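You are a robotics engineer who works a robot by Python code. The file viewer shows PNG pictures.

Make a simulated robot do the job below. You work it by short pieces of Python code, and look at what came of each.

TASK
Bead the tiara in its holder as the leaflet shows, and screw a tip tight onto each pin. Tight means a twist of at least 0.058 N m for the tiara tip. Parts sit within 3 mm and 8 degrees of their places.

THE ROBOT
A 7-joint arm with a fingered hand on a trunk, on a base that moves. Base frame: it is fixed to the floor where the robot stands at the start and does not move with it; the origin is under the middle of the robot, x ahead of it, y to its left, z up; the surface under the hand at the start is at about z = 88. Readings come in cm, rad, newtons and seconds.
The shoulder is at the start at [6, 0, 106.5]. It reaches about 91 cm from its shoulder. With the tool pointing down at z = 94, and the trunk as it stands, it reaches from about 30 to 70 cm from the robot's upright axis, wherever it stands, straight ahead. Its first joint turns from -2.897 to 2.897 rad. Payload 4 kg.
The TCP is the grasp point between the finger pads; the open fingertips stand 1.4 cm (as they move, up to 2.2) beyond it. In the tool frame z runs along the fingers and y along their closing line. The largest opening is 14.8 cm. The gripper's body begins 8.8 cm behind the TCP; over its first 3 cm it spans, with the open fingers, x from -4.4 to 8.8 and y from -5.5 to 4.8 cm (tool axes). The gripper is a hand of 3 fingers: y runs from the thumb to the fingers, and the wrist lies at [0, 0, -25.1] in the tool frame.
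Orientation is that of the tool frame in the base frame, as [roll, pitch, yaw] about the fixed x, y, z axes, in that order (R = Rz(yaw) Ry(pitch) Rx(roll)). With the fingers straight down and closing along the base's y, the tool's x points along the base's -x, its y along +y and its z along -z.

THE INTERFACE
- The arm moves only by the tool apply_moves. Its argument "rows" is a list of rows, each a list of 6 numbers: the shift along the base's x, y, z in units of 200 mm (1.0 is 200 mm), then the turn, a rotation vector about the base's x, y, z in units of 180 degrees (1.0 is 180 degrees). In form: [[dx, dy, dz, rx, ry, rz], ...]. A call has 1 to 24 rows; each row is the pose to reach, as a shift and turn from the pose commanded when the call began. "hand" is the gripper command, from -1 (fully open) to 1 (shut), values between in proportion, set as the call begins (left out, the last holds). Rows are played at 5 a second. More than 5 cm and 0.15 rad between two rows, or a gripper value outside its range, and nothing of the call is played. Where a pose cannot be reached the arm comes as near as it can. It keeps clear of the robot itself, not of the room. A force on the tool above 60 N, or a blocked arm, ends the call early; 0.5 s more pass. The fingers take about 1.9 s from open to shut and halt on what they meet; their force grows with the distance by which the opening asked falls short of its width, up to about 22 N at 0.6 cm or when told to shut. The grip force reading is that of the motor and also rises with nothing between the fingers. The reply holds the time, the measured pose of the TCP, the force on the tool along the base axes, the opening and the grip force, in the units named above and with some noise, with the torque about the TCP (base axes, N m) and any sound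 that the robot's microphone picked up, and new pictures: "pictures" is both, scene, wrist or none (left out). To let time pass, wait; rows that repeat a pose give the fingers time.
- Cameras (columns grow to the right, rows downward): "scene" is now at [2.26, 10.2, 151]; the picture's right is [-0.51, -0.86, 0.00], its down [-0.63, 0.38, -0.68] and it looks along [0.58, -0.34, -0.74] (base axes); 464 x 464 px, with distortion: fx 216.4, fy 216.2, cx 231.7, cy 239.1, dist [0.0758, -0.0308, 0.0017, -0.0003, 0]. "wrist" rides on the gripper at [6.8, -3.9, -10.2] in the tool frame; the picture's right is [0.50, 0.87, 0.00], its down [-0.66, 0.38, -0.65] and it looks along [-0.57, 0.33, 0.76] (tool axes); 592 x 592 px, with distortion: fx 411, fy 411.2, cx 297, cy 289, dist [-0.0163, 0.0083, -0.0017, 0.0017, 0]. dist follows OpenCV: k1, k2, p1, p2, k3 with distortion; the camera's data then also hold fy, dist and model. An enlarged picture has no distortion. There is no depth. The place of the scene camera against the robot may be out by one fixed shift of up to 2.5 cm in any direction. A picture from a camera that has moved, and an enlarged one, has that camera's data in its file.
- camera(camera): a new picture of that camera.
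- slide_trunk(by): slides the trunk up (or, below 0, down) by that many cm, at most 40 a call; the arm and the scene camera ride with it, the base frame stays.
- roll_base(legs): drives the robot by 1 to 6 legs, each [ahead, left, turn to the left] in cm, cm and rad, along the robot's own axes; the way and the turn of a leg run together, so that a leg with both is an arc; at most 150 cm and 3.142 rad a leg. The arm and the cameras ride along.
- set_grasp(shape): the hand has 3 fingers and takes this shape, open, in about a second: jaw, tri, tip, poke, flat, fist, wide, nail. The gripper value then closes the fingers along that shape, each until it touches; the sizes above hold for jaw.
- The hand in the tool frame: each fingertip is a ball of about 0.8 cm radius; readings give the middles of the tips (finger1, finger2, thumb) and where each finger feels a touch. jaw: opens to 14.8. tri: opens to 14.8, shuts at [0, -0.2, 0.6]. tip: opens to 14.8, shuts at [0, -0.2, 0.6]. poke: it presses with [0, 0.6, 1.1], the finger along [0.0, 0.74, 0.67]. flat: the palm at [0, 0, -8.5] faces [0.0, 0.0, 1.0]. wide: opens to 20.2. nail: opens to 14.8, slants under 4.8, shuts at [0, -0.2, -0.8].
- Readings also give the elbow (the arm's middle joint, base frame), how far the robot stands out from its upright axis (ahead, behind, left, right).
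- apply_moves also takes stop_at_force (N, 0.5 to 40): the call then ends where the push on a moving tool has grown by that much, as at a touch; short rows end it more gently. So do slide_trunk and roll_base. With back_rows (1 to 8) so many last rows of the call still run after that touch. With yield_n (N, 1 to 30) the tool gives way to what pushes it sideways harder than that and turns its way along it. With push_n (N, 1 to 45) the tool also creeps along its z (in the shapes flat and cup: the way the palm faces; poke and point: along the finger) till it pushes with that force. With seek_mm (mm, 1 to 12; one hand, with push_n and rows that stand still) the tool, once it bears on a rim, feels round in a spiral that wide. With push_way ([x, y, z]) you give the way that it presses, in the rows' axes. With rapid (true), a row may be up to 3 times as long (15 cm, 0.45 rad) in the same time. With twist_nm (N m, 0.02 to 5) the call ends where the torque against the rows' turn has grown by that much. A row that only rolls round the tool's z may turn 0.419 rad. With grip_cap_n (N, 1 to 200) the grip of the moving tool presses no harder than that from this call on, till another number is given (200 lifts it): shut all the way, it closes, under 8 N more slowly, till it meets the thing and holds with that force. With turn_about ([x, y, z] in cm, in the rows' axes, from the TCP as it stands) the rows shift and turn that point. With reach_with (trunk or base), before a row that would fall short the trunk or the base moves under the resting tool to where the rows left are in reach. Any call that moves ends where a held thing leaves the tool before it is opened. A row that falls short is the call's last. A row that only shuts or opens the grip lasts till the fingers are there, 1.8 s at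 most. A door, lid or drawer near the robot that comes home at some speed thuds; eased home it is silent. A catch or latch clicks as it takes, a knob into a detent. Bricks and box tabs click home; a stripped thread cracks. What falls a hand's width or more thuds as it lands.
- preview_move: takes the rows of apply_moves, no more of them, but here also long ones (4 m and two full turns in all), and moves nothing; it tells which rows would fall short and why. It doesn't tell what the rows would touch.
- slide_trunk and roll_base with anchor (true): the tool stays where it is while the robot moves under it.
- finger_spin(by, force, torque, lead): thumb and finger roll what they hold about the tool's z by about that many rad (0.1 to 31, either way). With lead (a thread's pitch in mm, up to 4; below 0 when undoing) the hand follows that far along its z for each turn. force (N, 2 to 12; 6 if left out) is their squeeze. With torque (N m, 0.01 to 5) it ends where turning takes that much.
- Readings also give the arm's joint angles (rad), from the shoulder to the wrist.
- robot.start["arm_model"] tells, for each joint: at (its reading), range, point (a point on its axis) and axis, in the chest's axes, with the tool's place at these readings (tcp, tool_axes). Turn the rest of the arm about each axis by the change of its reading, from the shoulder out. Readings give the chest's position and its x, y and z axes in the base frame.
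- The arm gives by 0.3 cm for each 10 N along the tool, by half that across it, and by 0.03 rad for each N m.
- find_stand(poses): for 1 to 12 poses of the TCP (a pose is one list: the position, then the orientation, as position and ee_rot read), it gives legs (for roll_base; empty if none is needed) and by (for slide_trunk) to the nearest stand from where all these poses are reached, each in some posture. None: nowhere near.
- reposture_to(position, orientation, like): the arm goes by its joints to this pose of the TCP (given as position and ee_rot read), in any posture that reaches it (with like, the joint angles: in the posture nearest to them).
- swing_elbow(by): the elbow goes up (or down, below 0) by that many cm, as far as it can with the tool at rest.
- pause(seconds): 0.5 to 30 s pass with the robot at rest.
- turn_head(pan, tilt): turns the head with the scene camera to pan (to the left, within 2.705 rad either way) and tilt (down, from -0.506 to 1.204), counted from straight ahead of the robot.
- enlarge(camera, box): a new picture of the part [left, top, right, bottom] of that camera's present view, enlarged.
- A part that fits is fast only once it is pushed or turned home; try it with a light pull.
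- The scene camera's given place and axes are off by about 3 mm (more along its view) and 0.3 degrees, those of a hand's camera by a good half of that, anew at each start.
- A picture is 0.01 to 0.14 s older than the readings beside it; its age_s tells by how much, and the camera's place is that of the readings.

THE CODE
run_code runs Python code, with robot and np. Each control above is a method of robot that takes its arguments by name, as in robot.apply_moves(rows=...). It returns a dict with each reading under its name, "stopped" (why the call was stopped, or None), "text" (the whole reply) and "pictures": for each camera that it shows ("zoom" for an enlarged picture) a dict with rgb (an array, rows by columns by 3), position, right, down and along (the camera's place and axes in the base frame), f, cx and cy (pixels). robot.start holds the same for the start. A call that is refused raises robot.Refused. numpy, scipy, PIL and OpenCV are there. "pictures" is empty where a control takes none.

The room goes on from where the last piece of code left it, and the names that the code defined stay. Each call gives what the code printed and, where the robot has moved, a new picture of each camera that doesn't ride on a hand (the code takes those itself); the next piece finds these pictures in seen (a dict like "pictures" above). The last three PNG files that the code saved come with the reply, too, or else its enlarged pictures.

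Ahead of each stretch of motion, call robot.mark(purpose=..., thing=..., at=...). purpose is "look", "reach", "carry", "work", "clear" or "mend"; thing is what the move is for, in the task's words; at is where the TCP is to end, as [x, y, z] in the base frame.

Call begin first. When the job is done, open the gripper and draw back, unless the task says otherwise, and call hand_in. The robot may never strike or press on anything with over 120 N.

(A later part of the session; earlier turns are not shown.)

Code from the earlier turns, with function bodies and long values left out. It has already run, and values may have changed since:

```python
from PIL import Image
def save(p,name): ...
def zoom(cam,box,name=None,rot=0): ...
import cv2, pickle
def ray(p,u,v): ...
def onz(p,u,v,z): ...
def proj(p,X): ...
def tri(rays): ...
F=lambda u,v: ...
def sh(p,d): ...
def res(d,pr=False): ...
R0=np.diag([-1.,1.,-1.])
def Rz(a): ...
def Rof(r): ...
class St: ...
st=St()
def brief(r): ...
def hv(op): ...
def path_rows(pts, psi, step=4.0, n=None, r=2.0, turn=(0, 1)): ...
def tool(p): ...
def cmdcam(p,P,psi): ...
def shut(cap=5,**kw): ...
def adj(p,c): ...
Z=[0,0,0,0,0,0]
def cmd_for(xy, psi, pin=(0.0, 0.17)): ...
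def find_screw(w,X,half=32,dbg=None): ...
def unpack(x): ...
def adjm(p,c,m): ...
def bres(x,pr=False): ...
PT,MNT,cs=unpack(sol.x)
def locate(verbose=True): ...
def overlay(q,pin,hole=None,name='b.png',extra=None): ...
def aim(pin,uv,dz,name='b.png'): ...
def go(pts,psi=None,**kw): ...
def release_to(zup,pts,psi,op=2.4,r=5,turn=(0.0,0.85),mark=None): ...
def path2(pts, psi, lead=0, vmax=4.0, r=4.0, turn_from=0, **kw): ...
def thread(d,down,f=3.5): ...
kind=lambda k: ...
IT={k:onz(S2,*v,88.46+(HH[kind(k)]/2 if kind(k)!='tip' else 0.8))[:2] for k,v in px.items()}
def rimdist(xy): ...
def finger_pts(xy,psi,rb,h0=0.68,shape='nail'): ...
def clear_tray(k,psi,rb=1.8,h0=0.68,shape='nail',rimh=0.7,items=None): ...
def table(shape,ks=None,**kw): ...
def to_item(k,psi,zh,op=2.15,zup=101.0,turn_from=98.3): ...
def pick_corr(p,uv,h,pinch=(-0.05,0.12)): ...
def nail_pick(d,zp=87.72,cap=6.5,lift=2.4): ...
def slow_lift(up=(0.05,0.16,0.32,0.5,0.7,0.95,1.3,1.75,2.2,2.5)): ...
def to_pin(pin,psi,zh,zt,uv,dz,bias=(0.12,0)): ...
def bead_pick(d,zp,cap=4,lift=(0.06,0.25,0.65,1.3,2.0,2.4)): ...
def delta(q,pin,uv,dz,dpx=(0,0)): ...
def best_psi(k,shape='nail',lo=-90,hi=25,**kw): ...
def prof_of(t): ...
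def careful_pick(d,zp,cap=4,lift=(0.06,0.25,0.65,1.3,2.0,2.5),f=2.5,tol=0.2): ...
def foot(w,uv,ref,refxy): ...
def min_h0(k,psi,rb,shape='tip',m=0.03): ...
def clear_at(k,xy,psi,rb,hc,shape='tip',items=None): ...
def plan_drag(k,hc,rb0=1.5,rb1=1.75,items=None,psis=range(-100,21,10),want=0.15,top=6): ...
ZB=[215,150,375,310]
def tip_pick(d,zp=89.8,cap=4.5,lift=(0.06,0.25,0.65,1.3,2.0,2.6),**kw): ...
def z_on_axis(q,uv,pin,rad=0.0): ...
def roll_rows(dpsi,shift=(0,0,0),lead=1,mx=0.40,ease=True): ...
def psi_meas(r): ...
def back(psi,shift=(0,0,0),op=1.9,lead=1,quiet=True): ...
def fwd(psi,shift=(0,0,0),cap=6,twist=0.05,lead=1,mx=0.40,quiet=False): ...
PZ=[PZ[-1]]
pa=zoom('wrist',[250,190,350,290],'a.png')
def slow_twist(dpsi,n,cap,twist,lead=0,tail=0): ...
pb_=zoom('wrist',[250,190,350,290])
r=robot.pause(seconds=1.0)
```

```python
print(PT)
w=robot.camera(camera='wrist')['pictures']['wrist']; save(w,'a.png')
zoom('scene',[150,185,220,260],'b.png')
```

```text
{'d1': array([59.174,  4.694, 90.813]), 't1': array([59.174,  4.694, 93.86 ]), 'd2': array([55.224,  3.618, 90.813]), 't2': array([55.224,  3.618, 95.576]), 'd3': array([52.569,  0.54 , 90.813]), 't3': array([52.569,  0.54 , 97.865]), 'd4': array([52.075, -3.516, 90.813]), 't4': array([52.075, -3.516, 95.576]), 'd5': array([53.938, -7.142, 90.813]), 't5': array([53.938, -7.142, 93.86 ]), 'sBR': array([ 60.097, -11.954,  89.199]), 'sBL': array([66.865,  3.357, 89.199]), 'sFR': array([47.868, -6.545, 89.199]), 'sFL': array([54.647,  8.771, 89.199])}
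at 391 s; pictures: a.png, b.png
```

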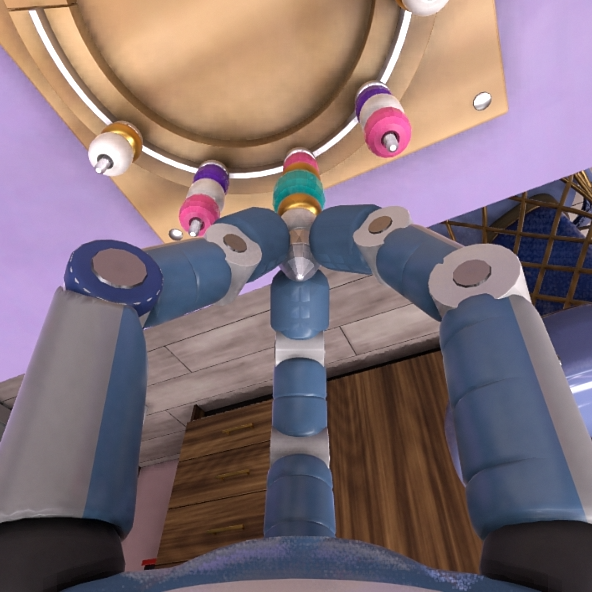

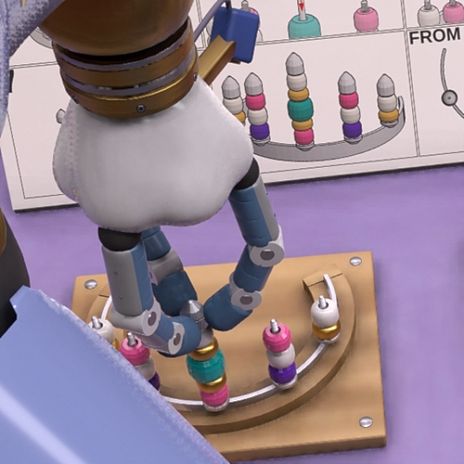

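```python
wt=tool(w)
def onplane(wt,uv,az,off):
    o,d=ray(wt,*uv); e=np.array([np.cos(np.radians(az)),np.sin(np.radians(az)),0]); n=np.array([-e[1],e[0],0]); n*=np.sign(n@o)
    s=(off-o@n)/(d@n); X=o+s*d; return round(X@e,2),round(0.55-X[2],2)
for off in (0.7,0.85,1.0):
    print(off,'f1',onplane(wt,(380,225),30,off),onplane(wt,(472,273),30,off),'thumb',onplane(wt,(235,243),270,off),onplane(wt,(120,268),270,off))
def stack_prof(pin,tip=False,tipz=None):
    T=PT['t%d'%pin][2]; top=T-0.78
    pr=[(0.2,T),(0.2,T-0.3),(0.3,top),(0.52,top-0.1),(0.66,top-0.3),(0.74,top-0.6),(0.85,top-3.0 if pin==3 else -99),(0.74,top-1.5)]
    if pin==3: pr+= [(0.85,top-2.3)]
    if tip: pr+=[(r,top+h) for r,h in [(0.66,0.87),(.62,1.15),(.5,1.35),(.3,1.58),(.08,1.8)]]
    return np.array(pr)
def clear_pin(pin,psi,rb,hb,tips=(3,)):
    xy=PT['t%d'%pin][:2]; zb=PT['t%d'%pin][2]-0.78+hb
    prof=[(rb,0,0.8),(rb+1.55,1.6,0.92),(rb+3.5,4.2,1.1)]; P=[]
    for a in (30,150,270):
        e=np.array([np.cos(np.radians(a+psi)),np.sin(np.radians(a+psi))])
        for (r0,z0,q0),(r1,z1,q1) in zip(prof[:-1],prof[1:]):
            for t in np.linspace(0,1,14): P.append([*(xy+e*(r0+t*(r1-r0))),zb+z0+t*(z1-z0),q0+t*(q1-q0)])
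    P=np.array(P); best=9
    for j in range(1,6):
        if j==pin: continue
        pr=stack_prof(j,j in tips); r=np.linalg.norm(P[:,:2]-PT['t%d'%j][:2],axis=1)
        d=np.hypot(np.maximum(r[:,None]-pr[None,:,0],0),np.maximum(P[:,2:3]-pr[None,:,1],0)).min(1)-P[:,3]
        best=min(best,d.min())
    return best
for pin,tips_ in [(1,(3,)),(5,(3,1)),(2,(3,1,5)),(4,(3,1,5,2))]:
    print(pin,[(ps,round(float(clear_pin(pin,ps,1.8,0.7,tips_)),2)) for ps in range(-140,41,5)])
```

```text
0.7 f1 (np.float64(2.94), np.float64(1.5)) (np.float64(4.4), np.float64(4.43)) thumb (np.float64(2.25), np.float64(1.82)) (np.float64(4.45), np.float64(4.3))
0.85 f1 (np.float64(2.97), np.float64(1.72)) (np.float64(4.39), np.float64(4.59)) thumb (np.float64(2.29), np.float64(2.04)) (np.float64(4.44), np.float64(4.46))
1.0 f1 (np.float64(2.99), np.float64(1.95)) (np.float64(4.38), np.float64(4.74)) thumb (np.float64(2.33), np.float64(2.26)) (np.float64(4.42), np.float64(4.62))
1 [(-140, 1.77), (-135, 1.97), (-130, 1.79), (-125, 1.57), (-120, 1.36), (-115, 1.14), (-110, 0.91), (-105, 0.67), (-100, 0.44), (-95, 0.22), (-90, -0.01), (-85, -0.29), (-80, -0.53), (-75, -0.63), (-70, -0.54), (-65, -0.32), (-60, -0.04), (-55, 0.21), (-50, 0.42), (-45, 0.64), (-40, 0.89), (-35, 1.11), (-30, 1.34), (-25, 1.55), (-20, 1.77), (-15, 1.97), (-10, 1.79), (-5, 1.57), (0, 1.36), (5, 1.14), (10, 0.91), (15, 0.67), (20, 0.44), (25, 0.22), (30, -0.01), (35, -0.29), (40, -0.53)]
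5 [(-140, -0.16), (-135, 0.12), (-130, 0.32), (-125, 0.54), (-120, 0.78), (-115, 1.02), (-110, 1.24), (-105, 1.46), (-100, 1.67), (-95, 1.88), (-90, 1.85), (-85, 1.64), (-80, 1.43), (-75, 1.21), (-70, 0.99), (-65, 0.75), (-60, 0.51), (-55, 0.29), (-50, 0.1), (-45, -0.2), (-40, -0.46), (-35, -0.62), (-30, -0.61), (-25, -0.43), (-20, -0.16), (-15, 0.12), (-10, 0.32), (-5, 0.54), (0, 0.78), (5, 1.02), (10, 1.24), (15, 1.46), (20, 1.67), (25, 1.88), (30, 1.85), (35, 1.64), (40, 1.43)]
2 [(-140, -0.18), (-135, 0.15), (-130, 0.48), (-125, 0.78), (-120, 1.04), (-115, 1.29), (-110, 1.49), (-105, 1.6), (-100, 1.73), (-95, 1.7), (-90, 1.47), (-85, 1.21), (-80, 0.96), (-75, 0.7), (-70, 0.38), (-65, 0.05), (-60, -0.29), (-55, -0.64), (-50, -0.98), (-45, -1.0), (-40, -1.0), (-35, -1.0), (-30, -0.87), (-25, -0.53), (-20, -0.18), (-15, 0.15), (-10, 0.48), (-5, 0.78), (0, 1.04), (5, 1.29), (10, 1.49), (15, 1.6), (20, 1.73), (25, 1.7), (30, 1.47), (35, 1.21), (40, 0.96)]
4 [(-140, 1.37), (-135, 1.61), (-130, 1.77), (-125, 1.65), (-120, 1.53), (-115, 1.42), (-110, 1.17), (-105, 0.91), (-100, 0.63), (-95, 0.31), (-90, -0.02), (-85, -0.37), (-80, -0.71), (-75, -0.99), (-70, -1.0), (-65, -1.0), (-60, -0.99), (-55, -0.79), (-50, -0.44), (-45, -0.1), (-40, 0.24), (-35, 0.56), (-30, 0.85), (-25, 1.11), (-20, 1.37), (-15, 1.61), (-10, 1.77), (-5, 1.65), (0, 1.53), (5, 1.42), (10, 1.17), (15, 0.91), (20, 0.63), (25, 0.31), (30, -0.02), (35, -0.37), (40, -0.71)]
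at 391 s; pictures: none, as the robot has not moved
```

```python
st.P=np.array([52.47,0.52,98.40])
w,p=to_item('tipB',-135,92.6,op=2.15,zup=103,turn_from=100.5)
zoom('scene',[155,212,215,272],'c.png')
```

```text
t 396.6 pos [48.72, -26.03, 92.62] cmd [ 48.773 -26.04   92.6  ] psi -135 rerr [-0.02  0.31  0.21] F [0.6, 0.1, -0.1] M [-0.05, 0.01, 0.01] open 2.08 gf 0.1 stop None
    ["joints allow a turn about the tool's z of: [3.491, -4.014]"]
at 397 s; pictures: scene, a.png, b.png, c.png
```

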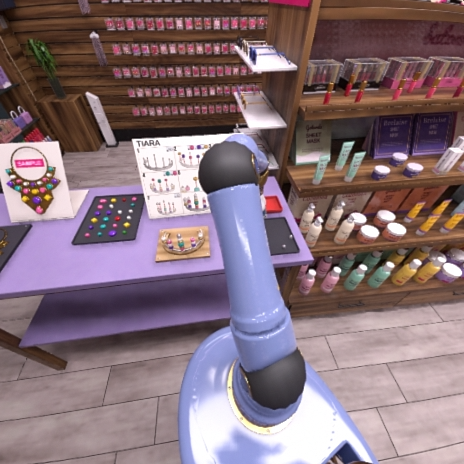

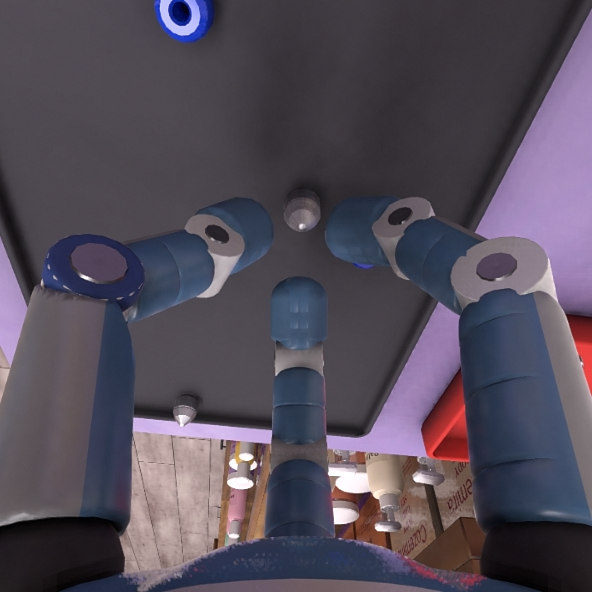

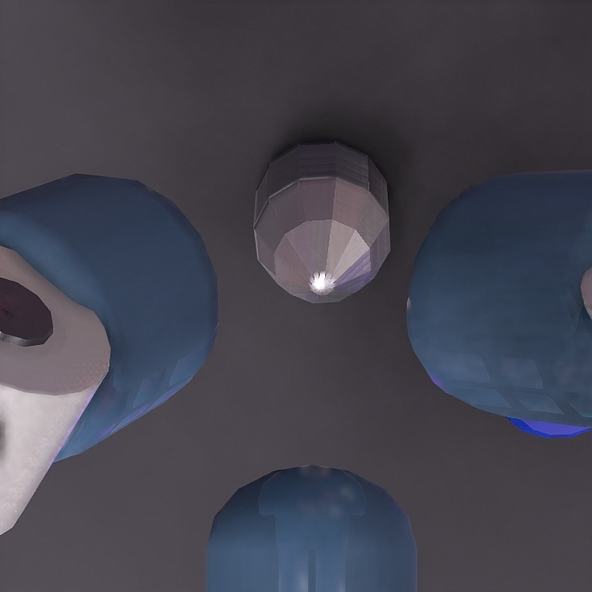

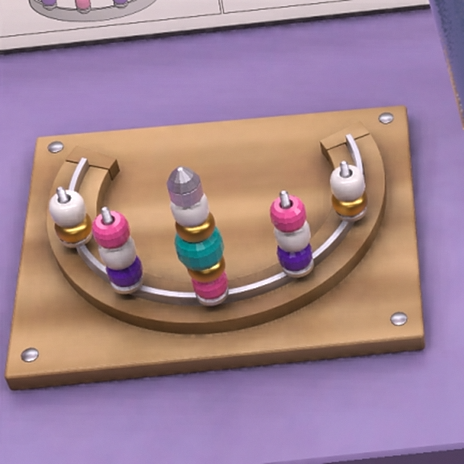

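```python
d=pick_corr(p,(321,284),1.8,pinch=(-0.06,0.1))
r=tip_pick(d)
p=zoom('wrist',ZB,'b.png')
```

```text
bead in tool [0.035 0.201 2.39 ] shift [ 0.139 -0.004  0.   ] base [ 48.708 -26.265  90.26 ]
t 397.9 pos [48.78, -26.06, 89.87] cmd [ 48.912 -26.045  89.8  ] psi -135 rerr [-0.06  0.35 -0.08] F [0.5, -0.2, 1.1] M [0.0, 0.03, 0.01] open 2.08 gf 0.2 stop None
    ['touch: [-, [-1.29, 1.16, 1.49], -]', "joints allow a turn about the tool's z of: [3.491, -4.014]"]
[[1.62, 0.83, 0.49], [-1.51, 0.87, 0.61], [0.05, -1.84, 0.54]]
t 399.4 pos [48.77, -26.01, 89.93] cmd [ 48.912 -26.045  89.8  ] psi -135 rerr [-0.1   0.31 -0.08] F [0.1, 0.0, 1.3] M [0.02, -0.03, 0.02] open 1.15 gf 4.7 stop None
    ['mean force: [-0.26, -0.24, 0.82]', 'touch: [[0.82, 0.29, 0.62], [-0.49, 0.32, 0.52], [0.12, -0.78, 0.67]]', "joints allow a turn about the tool's z of: [3.491, -4.014]"]
[[1.19, 0.68, 0.48], [-1.1, 0.61, 0.47], [0.0, -1.27, 0.62]]
t 401.0 pos [48.79, -25.99, 92.44] cmd [ 48.912 -26.045  92.4  ] psi -135 rerr [-0.1   0.31 -0.08] F [-0.4, -0.2, -0.6] M [0.01, -0.02, 0.0] open 1.16 gf 4.3 stop None
    ['touch: [[0.84, 0.31, 0.58], [-0.47, 0.3, 0.6], [0.1, -0.64, 0.52]]', "joints allow a turn about the tool's z of: [3.491, -4.014]"]
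[[1.19, 0.68, 0.48], [-1.1, 0.61, 0.47], [0.0, -1.27, 0.62]]
at 401 s; pictures: scene, a.png, b.png
```

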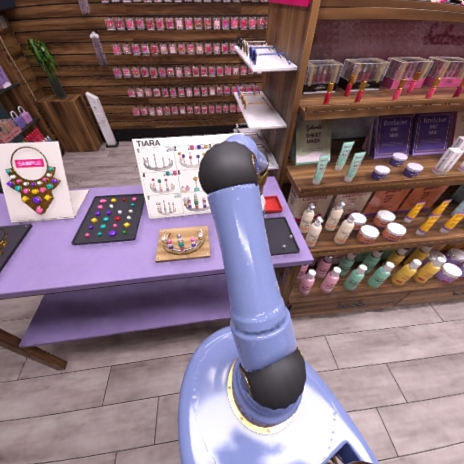

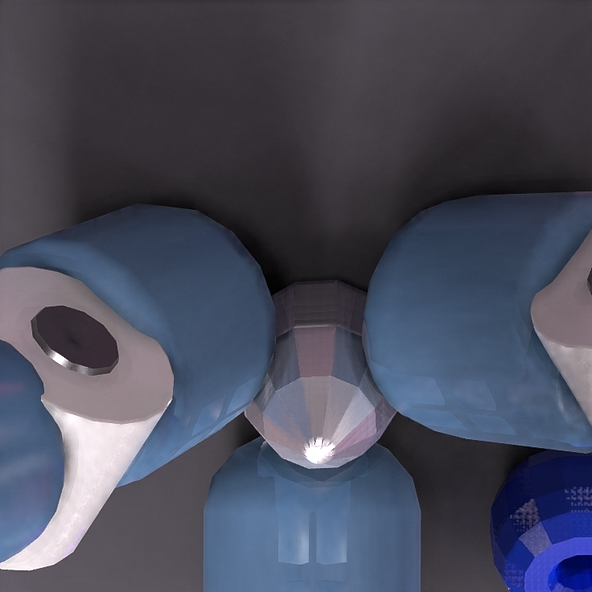

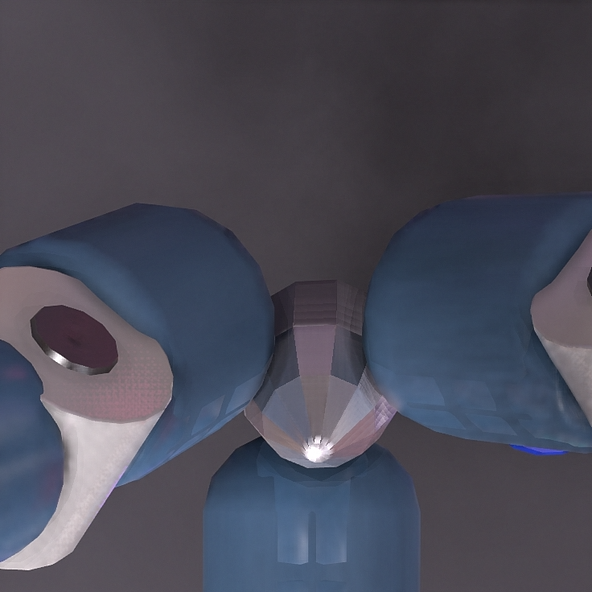

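```python
del IT['tipB']
uv=(317,452)
robot.mark(purpose='carry',thing='tiara tip to the right outer pin',at=[53.94,-7.14,94.8])
d,q=to_pin(5,-57,PT['t5'][2]+2.13,98.3,uv,9.96,bias=(0.1,-0.1))
```

```text
t 404.9 pos [53.71, -7.3, 95.94] cmd [53.864 -7.287 95.99 ] psi -57 rerr [-0.19 -0.02 -0.22] F [-0.4, -0.1, -0.6] M [0.01, -0.01, 0.02] open 1.14 gf 5.4 stop None
    ['touch: [[0.69, 0.36, 0.62], [-0.61, 0.31, 0.6], [0.07, -0.72, 0.61]]', "joints allow a turn about the tool's z of: [4.538, -2.967]"]
screws ['sFR'] corr [-0.022  0.056 -0.011] [0.006 0.002 0.   ] res [ 0. -0.]
cam [ 46.718  -3.584 106.229] hole [53.799 -7.182 96.269] to pin top [ 0.139  0.04  -2.408]
at 405 s; pictures: scene, a.png, b.png
```

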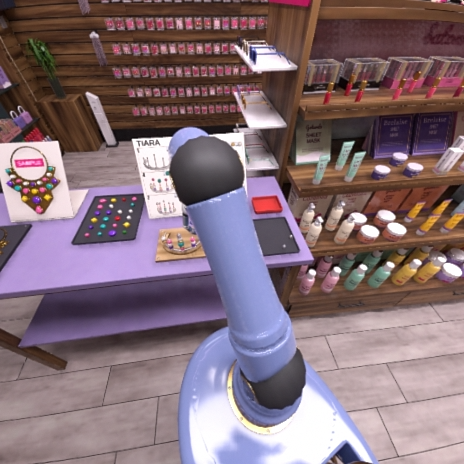

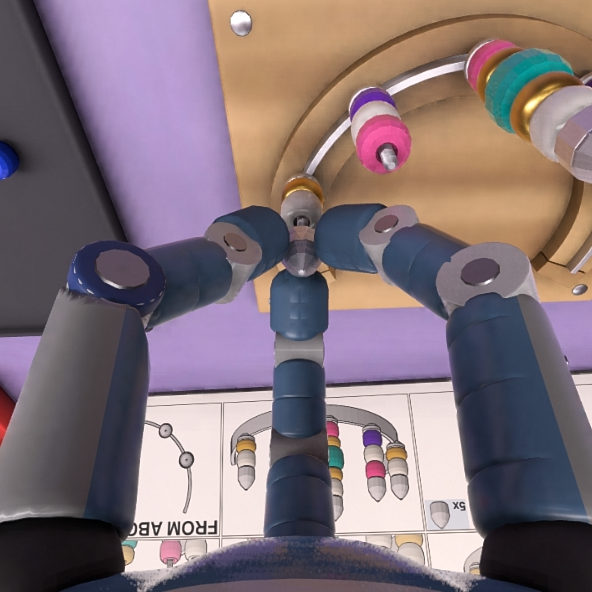

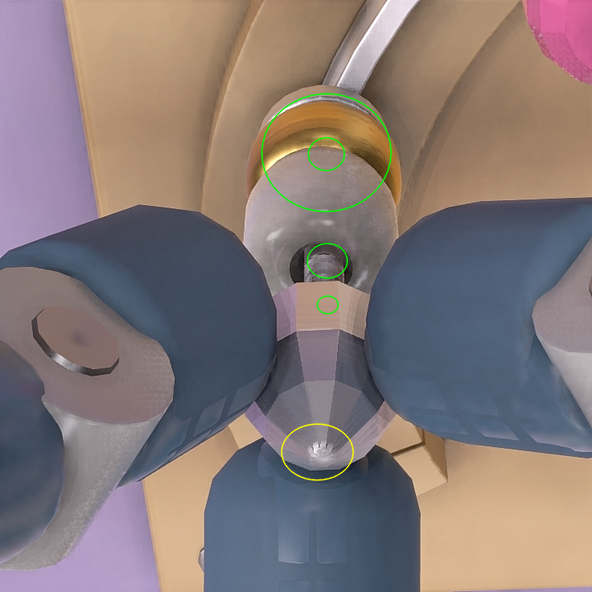

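```python
im=Image.open('b.png').crop((240,200,400,480)).resize((640,1120),Image.BICUBIC); im.save('c.png')
d=delta(q,5,(319,453),9.96,(-4,1))
```

```text
delta [ 0.115 -0.011 -2.408]
at 405 s; pictures: c.png
```

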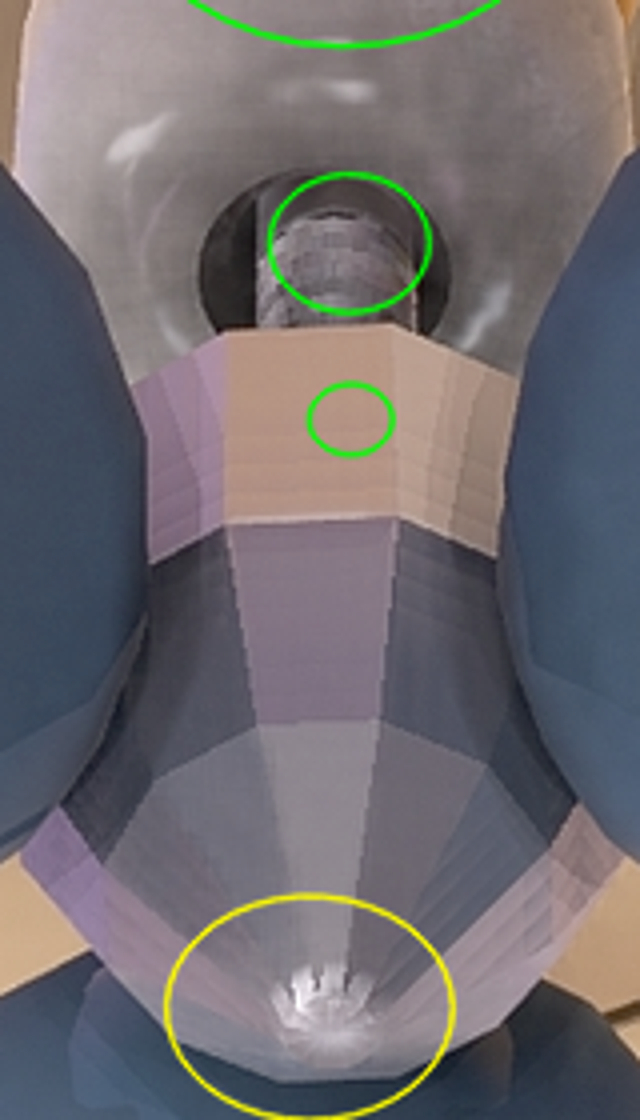

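```python
z0=st.P[2]; P0=st.P.copy()
r=go([st.P+[d[0],d[1],-0.3],st.P+[d[0],d[1],-1.45]],n=8,r=0.1,stop_at_force=2)
print('sank',z0-r['position'][2], st.P)
pz=zoom('wrist',[250,190,350,290],'b.png')
```

```text
t 406.9 pos [53.86, -7.26, 94.96] cmd [53.86 -7.26 94.96] psi -57 rerr [-0.34  0.1  -0.22] F [0.3, 0.6, 0.4] M [0.02, 0.0, 0.04] open 1.13 gf 4.5 stop stopped in row 8: the force on the tool changed by as much as was asked; the commanded pose now lies on the row's line, as far along as the tool got
    ['touch: [[0.8, 0.36, 0.57], [-0.56, 0.34, 0.6], [0.08, -0.68, 0.64]]', "joints allow a turn about the tool's z of: [4.538, -2.967]", "stopped in row 8: the force on the tool changed by as much as was asked; the commanded pose now lies on the row's line, as far along as the tool got"]
sank 1.0302741336310106 [53.979 -7.297 94.96 ]
at 407 s; pictures: scene, b.png
```

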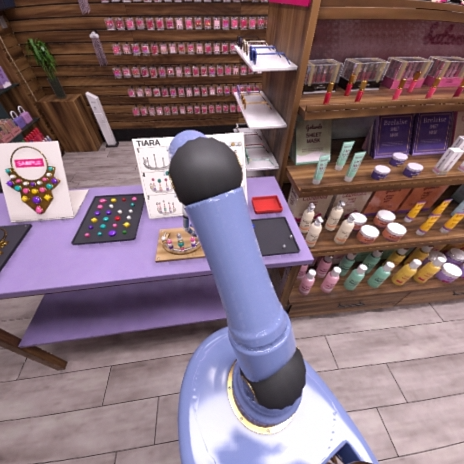

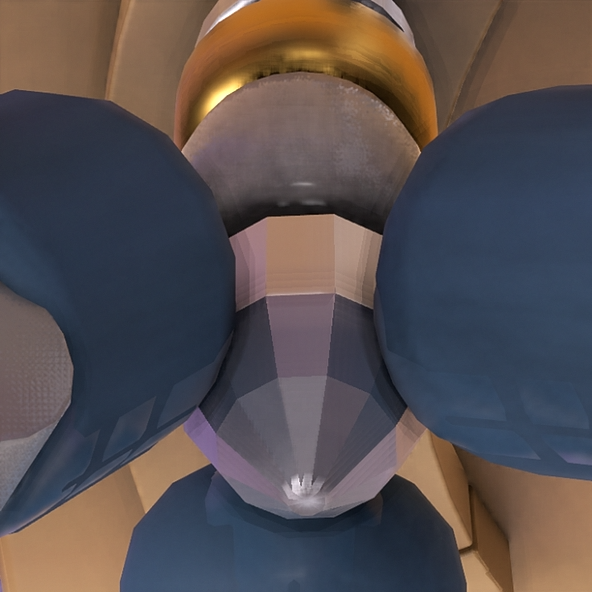

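```python
def tipc(r):
    T=np.array([t for t in r['touch'] if t is not None and np.ndim(t)==1 and len(t)==3],float)
    if len(T)<3: return None
    A=np.c_[2*T[:,:2],np.ones(3)]; s=np.linalg.solve(A,(T[:,:2]**2).sum(1)); return s[:2]
def first_stroke(psi,o_tool,dz=-0.08,cap=5):
    o=Rz(st.psi)@R0@np.r_[o_tool,0]; dp=psi-st.psi; n=7; rows=[]
    for i in range(n):
        t=(i+1)/n; e=3*t*t-2*t**3; s=o-Rz(dp*e)@o+[0,0,dz*min(1,2*t)]
        rows.append([*(s/20),0,0,dp*e/180])
    n=10; rows=[]
    for i in range(n):
        e=(i+1)/n; s=o-Rz(dp*e)@o+[0,0,dz*min(1,2*e)]
        rows.append([*(s/20),0,0,dp*e/180])
    rr=robot.apply_moves(rows=[[float(x) for x in q] for q in rows],hand=1.0,grip_cap_n=cap,twist_nm=0.035)
    st.psi=psi; st.P=st.P+s; st.last=rr
    if rr['stopped']: st.psi=psi_meas(rr)
    brief(rr); return rr
print(st.last.get('touch'))
robot.mark(purpose='work',thing='tiara tip on the right outer pin',at=[53.94,-7.14,94.6])
r=first_stroke(-129,(0.12,0.06))
print(r.get('touch'))
pz1=zoom('wrist',[250,190,350,290],'b.png')
save(robot.camera(camera='wrist')['pictures']['wrist'],'a.png')
```

```text
[[0.8, 0.36, 0.57], [-0.56, 0.34, 0.6], [0.08, -0.68, 0.64]]
t 409.4 pos [53.68, -7.05, 94.86] cmd [53.842 -7.22  94.88 ] psi -129 rerr [-0.01  0.35 -0.24] F [-0.3, 0.1, 0.5] M [-0.02, 0.01, 0.01] open 1.2 gf 5.0 stop None
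    ['touch: [[0.68, 0.44, 0.53], [-0.49, 0.3, 0.54], [0.1, -0.66, 0.5]]', "joints allow a turn about the tool's z of: [3.316, -4.363]"]
[[0.68, 0.44, 0.53], [-0.49, 0.3, 0.54], [0.1, -0.66, 0.5]]
at 409 s; pictures: scene, b.png, a.png
```

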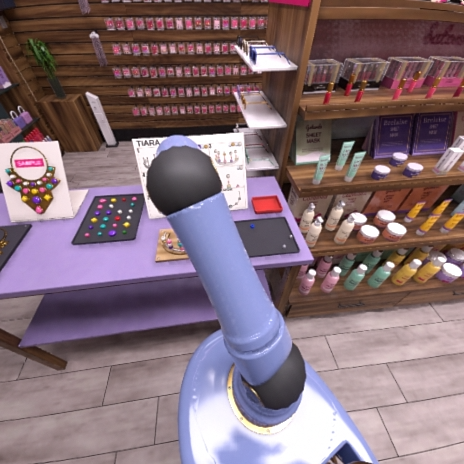

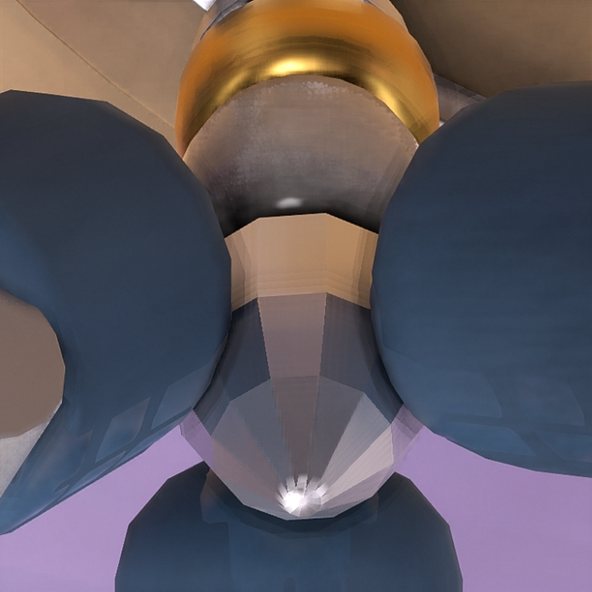

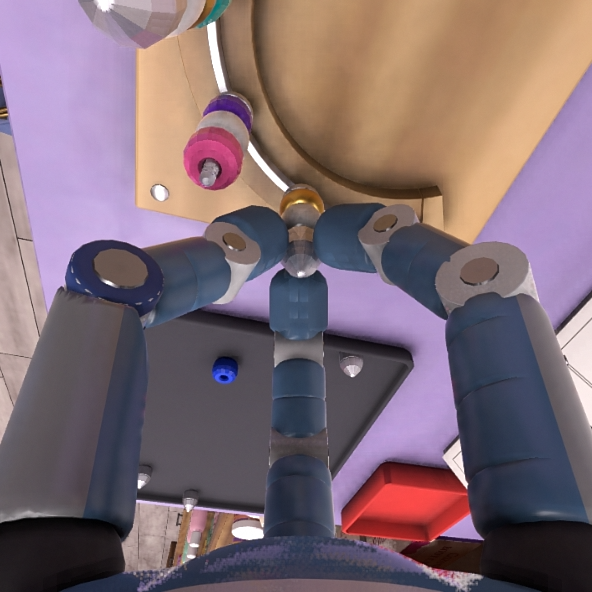

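```python
def strokes(n,p_open,p_end,dz=-0.018,shift0=(0,0),cap=8,twist=0.035,op=1.85,verbose=True):
    out=[]
    for i in range(n):
        s=np.array([0,0,dz])+(np.r_[shift0,0] if i==0 else 0)
        # open, then roll back (the small shift rides on the roll)
        rows=roll_rows(p_open-st.psi,(0,0,0),1)
        for k,rw in enumerate(rows[1:]): rw[:3]=list(s/20*min(1,(k+1)/2))
        rr=robot.apply_moves(rows=[[float(x) for x in q] for q in rows],hand=hv(op))
        st.psi=p_open; st.P=st.P+s
        if rr['stopped'] or np.linalg.norm(rr['force'])>3: print('BACK!'); brief(rr); return rr
        rr=fwd(p_end,cap=cap,twist=twist,quiet=True)
        c=tipc(rr); out.append(c)
        if verbose: print(i,'t',rr['time'],'z',rr['position'][2],'F',rr['force'],'Mz',rr['moment'][2],'op',rr['opening'],'gf',rr['grasp_force'],'c',None if c is None else c.round(2))
        if rr['stopped'] or np.linalg.norm(rr['force'])>5: return rr
    return rr
r=strokes(5,-57,-129,shift0=np.array([53.96,-7.19])-st.P[:2],cap=6)
pz2=zoom('wrist',[250,190,350,290]); Image.fromarray(np.hstack([pz1['rgb'],pz2['rgb']])).save('a.png'); print(st.P)
```

```text
0 t 413.5 z 94.67 F [-0.4, 0.2, 0.3] Mz 0.01 op 1.12 gf 6.1 c [0.02 0.06]
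1 t 417.6 z 94.86 F [-1.2, -1.2, -0.4] Mz 0.05 op 0.94 gf 4.2 c [0.05 0.01]
2 t 422.3 z 94.78 F [-0.5, -0.5, 0.8] Mz 0.01 op 1.21 gf 3.6 c [-0.03 -0.1 ]
3 t 426.5 z 94.84 F [-1.4, -1.7, -0.3] Mz 0.02 op 1.14 gf 3.9 c [-0.04 -0.06]
4 t 431.4 z 94.79 F [-3.1, -1.3, 0.4] Mz 0.02 op 0.89 gf 4.8 c [ 0.02 -0.09]
[53.96 -7.19 94.79]
at 431 s; pictures: scene, a.png
```

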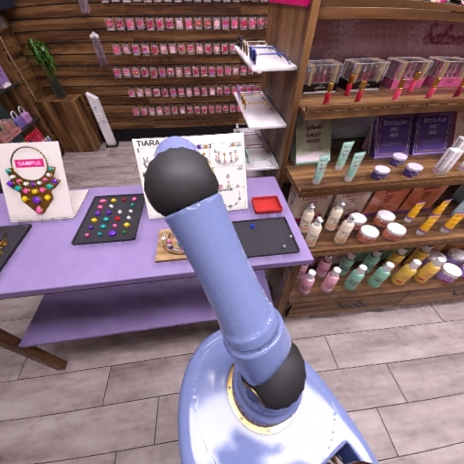

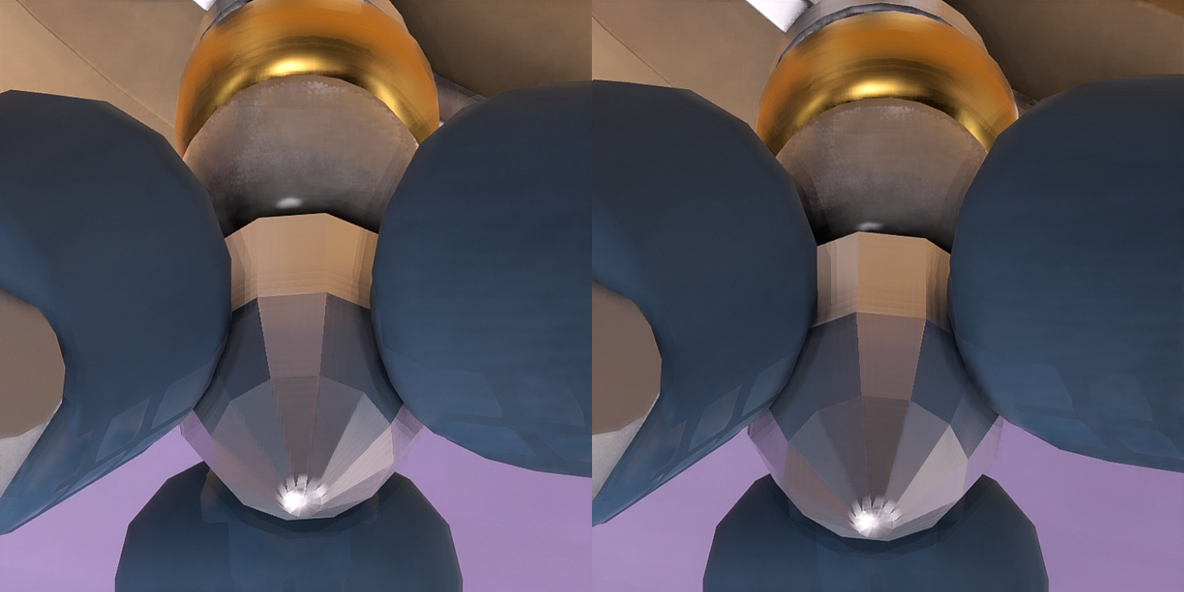

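```python
r=strokes(8,-57,-129,shift0=(-0.08,-0.02),cap=8)
pz3=zoom('wrist',[250,190,350,290]); Image.fromarray(np.hstack([pz2['rgb'],pz3['rgb']])).save('a.png'); print(st.P,st.psi)
```

```text
0 t 435.8 z 94.83 F [-0.2, -0.7, 0.4] Mz -0.03 op 1.01 gf 5.3 c [ 0.09 -0.07]
1 t 440.1 z 94.89 F [-0.6, -0.8, 0.8] Mz -0.01 op 0.87 gf 5.1 c [ 0.09 -0.04]
2 t 444.6 z 94.77 F [-0.7, 0.7, -0.1] Mz 0.05 op 0.98 gf 7.8 c [-0.05  0.07]
3 t 449.1 z 94.59 F [-0.2, -1.1, -0.4] Mz 0.0 op 1.16 gf 5.8 c [ 0.02 -0.  ]
4 t 453.3 z 94.54 F [1.6, 1.2, -0.3] Mz 0.01 op 0.96 gf 5.4 c [-0.01  0.01]
5 t 457.5 z 94.68 F [0.9, 0.7, -0.4] Mz -0.01 op 1.11 gf 5.8 c [-0.01  0.03]
6 t 461.7 z 94.69 F [-0.2, -0.5, -0.3] Mz 0.03 op 0.96 gf 5.3 c [ 0.11 -0.03]
7 t 465.9 z 94.67 F [-0.4, -1.1, 0.2] Mz 0.03 op 0.85 gf 7.9 c [-0.03  0.05]
[53.88  -7.21  94.646] -129
at 466 s; pictures: scene, a.png
```

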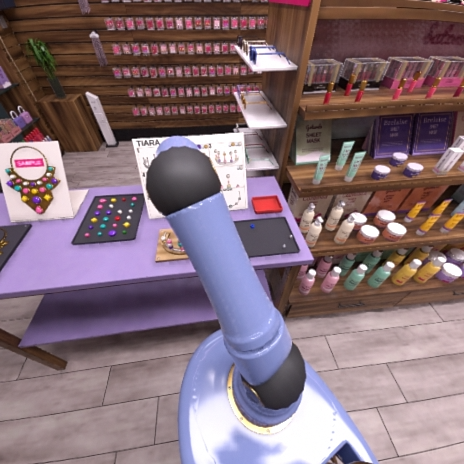

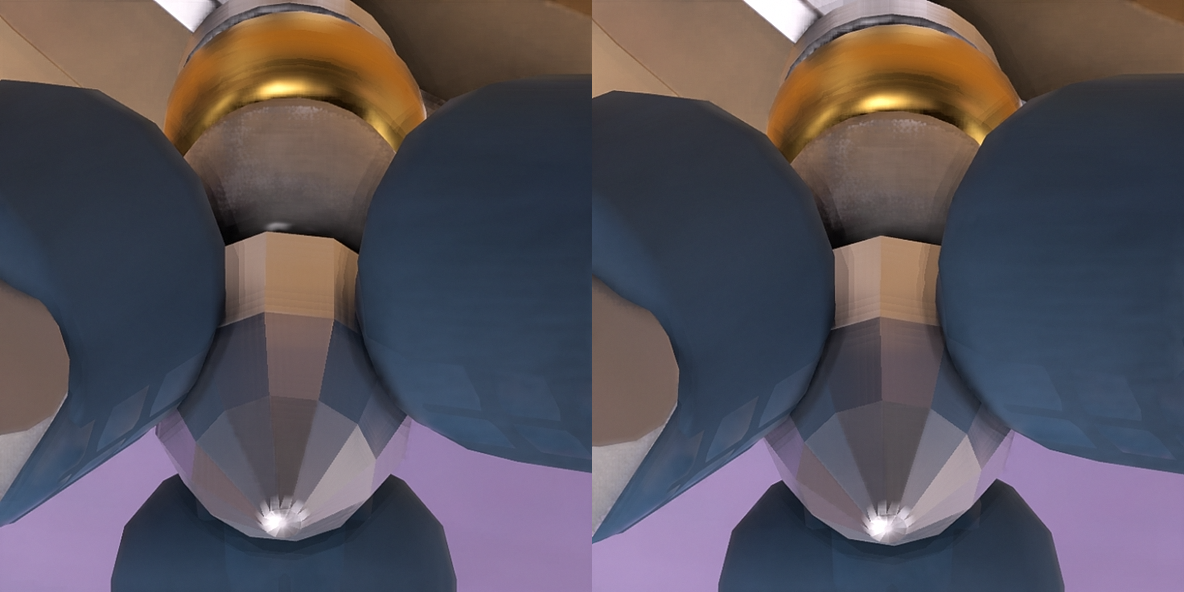

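```python
def strokes_pic(n,*a,**k):
    global PZ
    PZ=[]
    for i in range(n):
        r=strokes(1,*a,**k); k['shift0']=(0,0)
        PZ.append(zoom('wrist',[250,190,350,290]))
        if r['stopped'] or np.linalg.norm(r['force'])>5: break
    ims=[cv2.resize(q['rgb'][60:570,150:440],None,fx=0.9,fy=0.9,interpolation=cv2.INTER_AREA) for q in PZ]
    Image.fromarray(np.hstack(ims)).save('a.png'); print(st.P,st.psi); return r
r=strokes_pic(5,-57,-129,cap=8,twist=0.02)
```

```text
0 t 470.5 z 94.61 F [0.4, 0.3, -0.5] Mz -0.01 op 0.96 gf 8.0 c [-0.    0.08]
0 t 474.9 z 94.63 F [-0.9, -0.2, -0.2] Mz 0.01 op 0.98 gf 7.9 c [ 0.03 -0.01]
0 t 479.0 z 94.67 F [-0.3, 1.0, -0.3] Mz 0.0 op 1.01 gf 8.1 c [0.   0.02]
0 t 483.3 z 94.62 F [0.4, -0.3, 0.1] Mz -0.02 op 1.25 gf 8.3 c [-0.03 -0.07]
0 t 487.9 z 94.56 F [-0.2, 0.8, 0.9] Mz 0.02 op 1.25 gf 5.5 c [0.04 0.  ]
[53.88  -7.21  94.556] -129
at 488 s; pictures: scene, a.png
```

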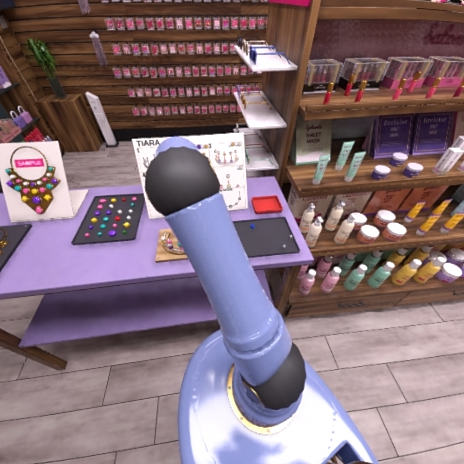

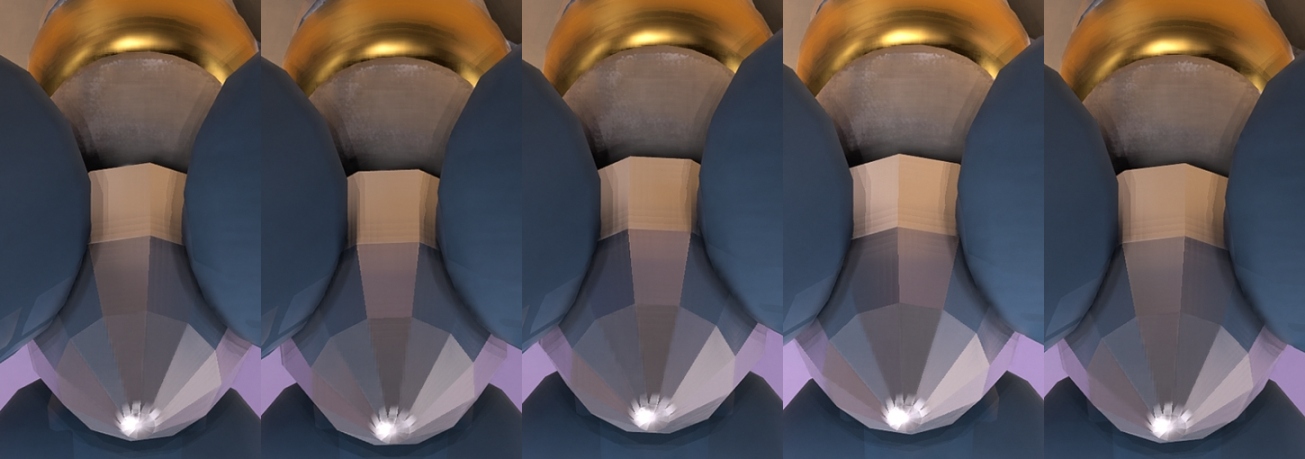

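```python
r=strokes_pic(4,-57,-129,cap=8,twist=0.02)
```

```text
0 t 492.0 z 94.47 F [0.3, 0.4, 0.3] Mz 0.02 op 1.22 gf 5.3 c [0.   0.02]
0 t 496.1 z 94.51 F [-0.8, 0.1, -0.1] Mz 0.03 op 1.25 gf 8.3 c [-0.02 -0.03]
t 500.7 pos [53.9, -6.9, 94.4] cmd [53.88  -7.21  94.502] psi -129.1 rerr [-0.33  0.23  0.  ] F [0.2, 0.2, -0.3] M [0.0, 0.0, 0.03] open 1.21 gf 8.3 stop stopped in row 6: the torque grew by the amount asked; the commanded pose is now the measured one
    ['touch: [[0.62, 0.2, 0.49], [-0.71, 0.36, 0.48], [0.02, -0.72, 0.54]]', "joints allow a turn about the tool's z of: [3.316, -4.363]", 'stopped in row 6: the torque grew by the amount asked; the commanded pose is now the measured one']
0 t 500.7 z 94.4 F [0.2, 0.2, -0.3] Mz 0.03 op 1.21 gf 8.3 c [-0.08  0.  ]
[53.88  -7.21  94.502] -129.0640520128698
at 501 s; pictures: scene, a.png
```

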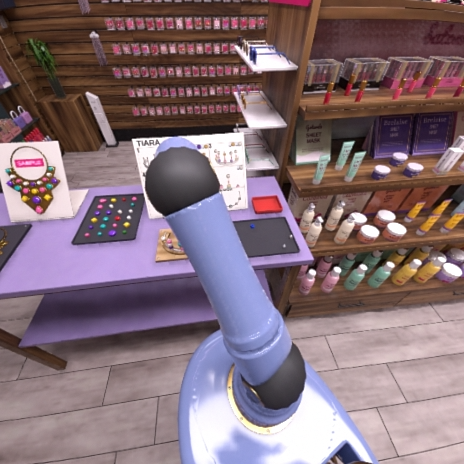

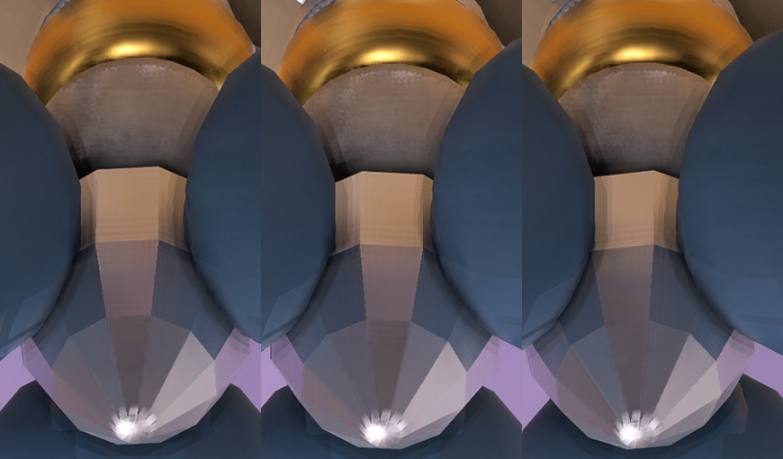

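```python
def tighten(p_open,span=55,cap=14,twist=0.072,n=18):
    r=back(p_open,op=1.85)
    pa=zoom('wrist',[250,190,350,290])
    r=slow_twist(-span,n,cap,twist,lead=5)
    pb_=zoom('wrist',[250,190,350,290])
    Image.fromarray(np.hstack([pa['rgb'],pb_['rgb']])).save('a.png'); return r
robot.mark(purpose='work',thing='tiara tip on the right outer pin (tighten)',at=[53.9,-7.2,94.5])
r=tighten(-60)
```

```text
t 510.8 pos [53.83, -7.11, 94.45] cmd [53.88  -7.21  94.502] psi -115 rerr [-0.3   0.18 -0.08] F [-1.0, 0.6, 0.3] M [0.03, 0.02, 0.06] open 1.18 gf 13.9 stop None
    ['touch: [[0.56, 0.22, 0.54], [-0.69, 0.14, 0.5], [-0.06, -0.83, 0.47]]', "joints allow a turn about the tool's z of: [3.491, -4.014]"]
at 511 s; pictures: scene, a.png
```

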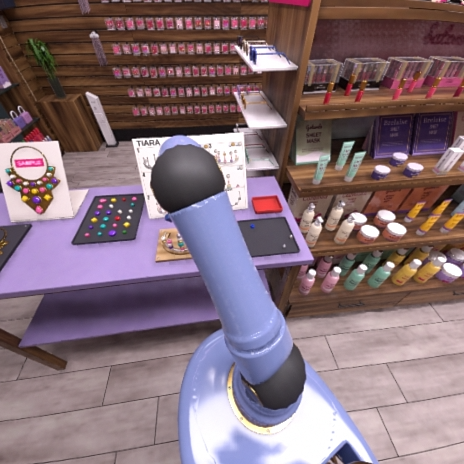

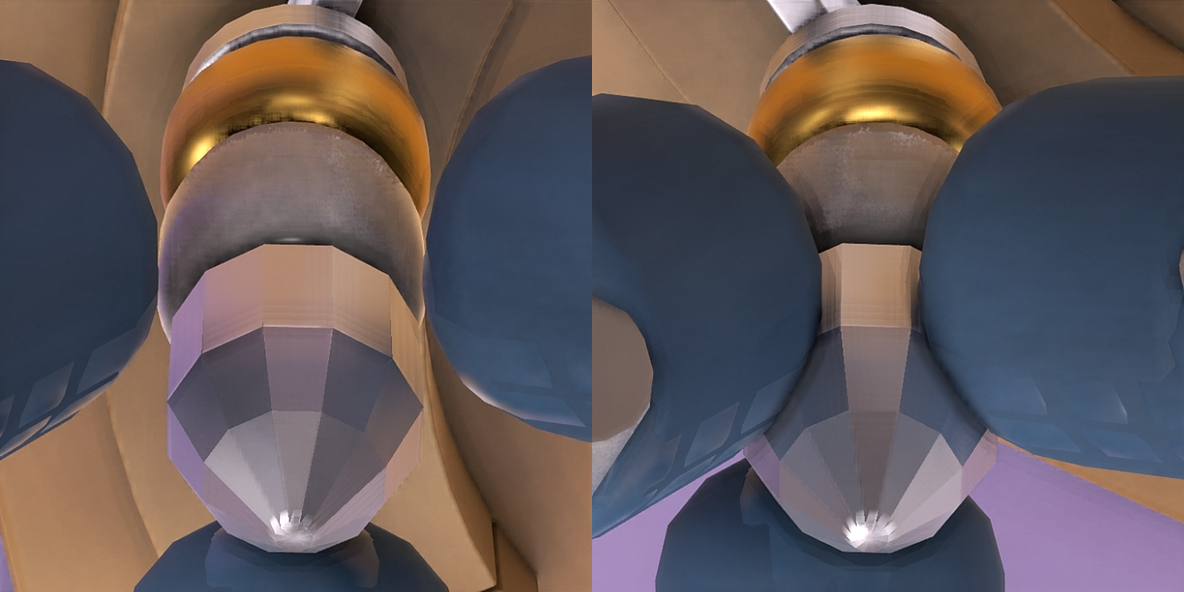

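```python
pa=zoom('wrist',[250,190,350,290])
r=slow_twist(-13,8,18,0.02,lead=4)
pb_=zoom('wrist',[250,190,350,290])
Image.fromarray(np.hstack([pa['rgb'],pb_['rgb']])).save('a.png')
```

```text
t 513.5 pos [53.77, -7.1, 94.44] cmd [53.88  -7.21  94.502] psi -128 rerr [-0.33  0.14  0.02] F [-1.5, 0.8, -0.4] M [0.03, -0.03, 0.04] open 1.11 gf 18.0 stop None
    ['touch: [[0.72, 0.25, 0.62], [-0.59, 0.44, 0.58], [-0.02, -0.7, 0.43]]', "joints allow a turn about the tool's z of: [3.316, -4.363]"]
at 513 s; pictures: scene, a.png
```

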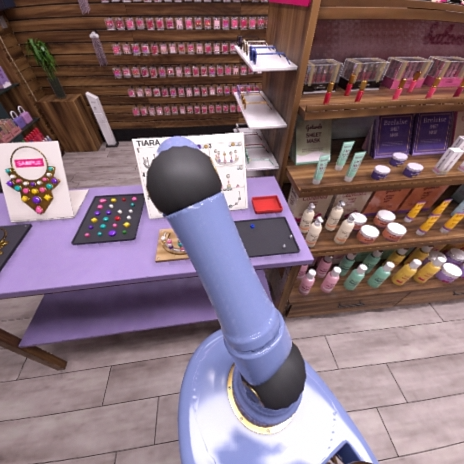

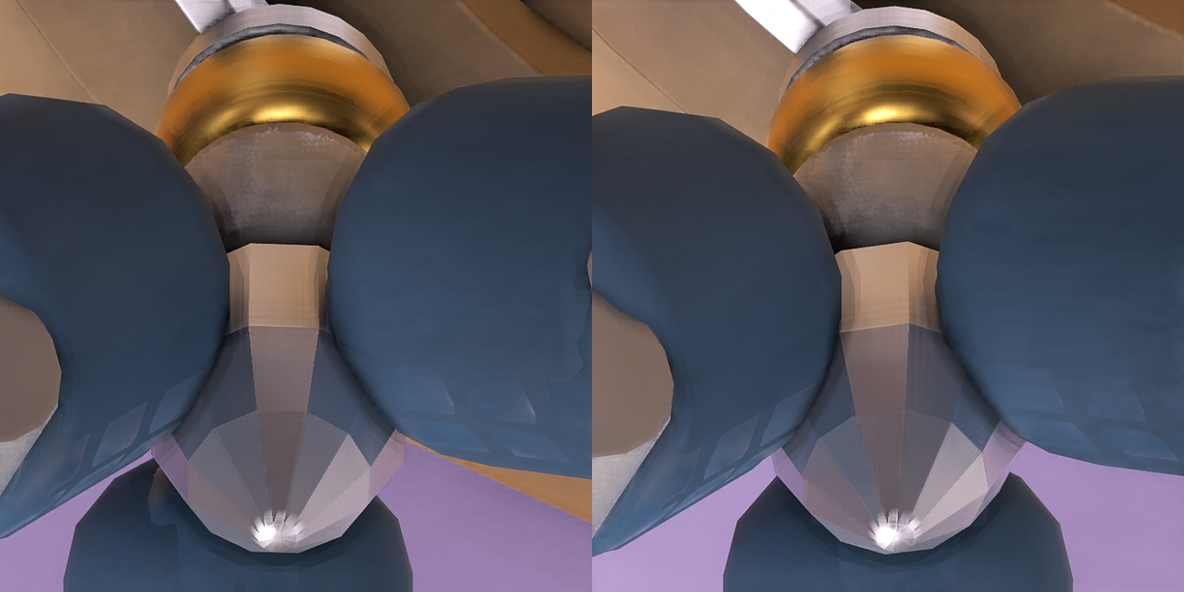

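```python
def meanM(n=6):
    R=[robot.pause(seconds=0.5) for i in range(n)]
    M=np.array([r['moment'] for r in R]); print('Mz',M[:,2],'mean',M.mean(0).round(3),'sd',M.std(0,ddof=1).round(3),'gf',np.mean([r['grasp_force'] for r in R]).round(1))
    print('tips',np.mean([r['fingertips'] for r in R],0).round(2).tolist(),'touch',np.mean([r['touch'] for r in R],0).round(2).tolist(),'F',np.mean([r['mean_force'] if 'mean_force' in r else r['force'] for r in R],0).round(2))
    return R
R=meanM(6)
free=[l[2]['moment'] for l in st.log if np.linalg.norm(l[2]['force'])<1.5 and not l[2]['stopped']]
print(len(free),np.mean(free,0),np.std(free,0))
```

```text
Mz [0.06 0.02 0.07 0.07 0.05 0.03] mean [ 0.003 -0.007  0.05 ] sd [0.031 0.027 0.021] gf 18.0
tips [[1.07, 0.72, 0.62], [-1.03, 0.57, 0.54], [0.02, -1.13, 0.46]] touch [[0.63, 0.37, 0.62], [-0.6, 0.32, 0.51], [0.1, -0.69, 0.52]] F [-0.52  0.12  0.28]
39 [ 0.003 -0.006  0.004] [0.023 0.025 0.02 ]
at 517 s; pictures: scene
```

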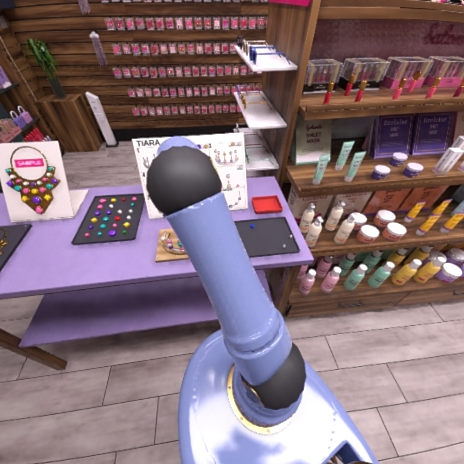

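```python
r=back(-72,op=1.85)
pa=zoom('wrist',[250,190,350,290])
r=slow_twist(-32,20,200,0.068,lead=4)
pb_=zoom('wrist',[250,190,350,290])
Image.fromarray(np.hstack([pa['rgb'],pb_['rgb']])).save('a.png'); print(r['fingertips'])
```

```text
t 522.7 pos [53.72, -7.31, 94.47] cmd [53.88  -7.21  94.502] psi -84.1 rerr [-0.26 -0.29  0.  ] F [-0.9, -0.3, 0.4] M [-0.02, 0.01, 0.05] open 1.33 gf 21.7 stop stopped in row 13: the torque grew by the amount asked; the commanded pose is now the measured one
    ['touch: [[0.72, 0.3, 0.51], [-0.49, 0.23, 0.39], [0.16, -0.86, 0.49]]', "joints allow a turn about the tool's z of: [4.014, -3.491]", 'stopped in row 13: the torque grew by the amount asked; the commanded pose is now the measured one']
[[1.19, 0.57, 0.5], [-0.86, 0.57, 0.41], [0.07, -1.23, 0.44]]
at 523 s; pictures: scene, a.png
```

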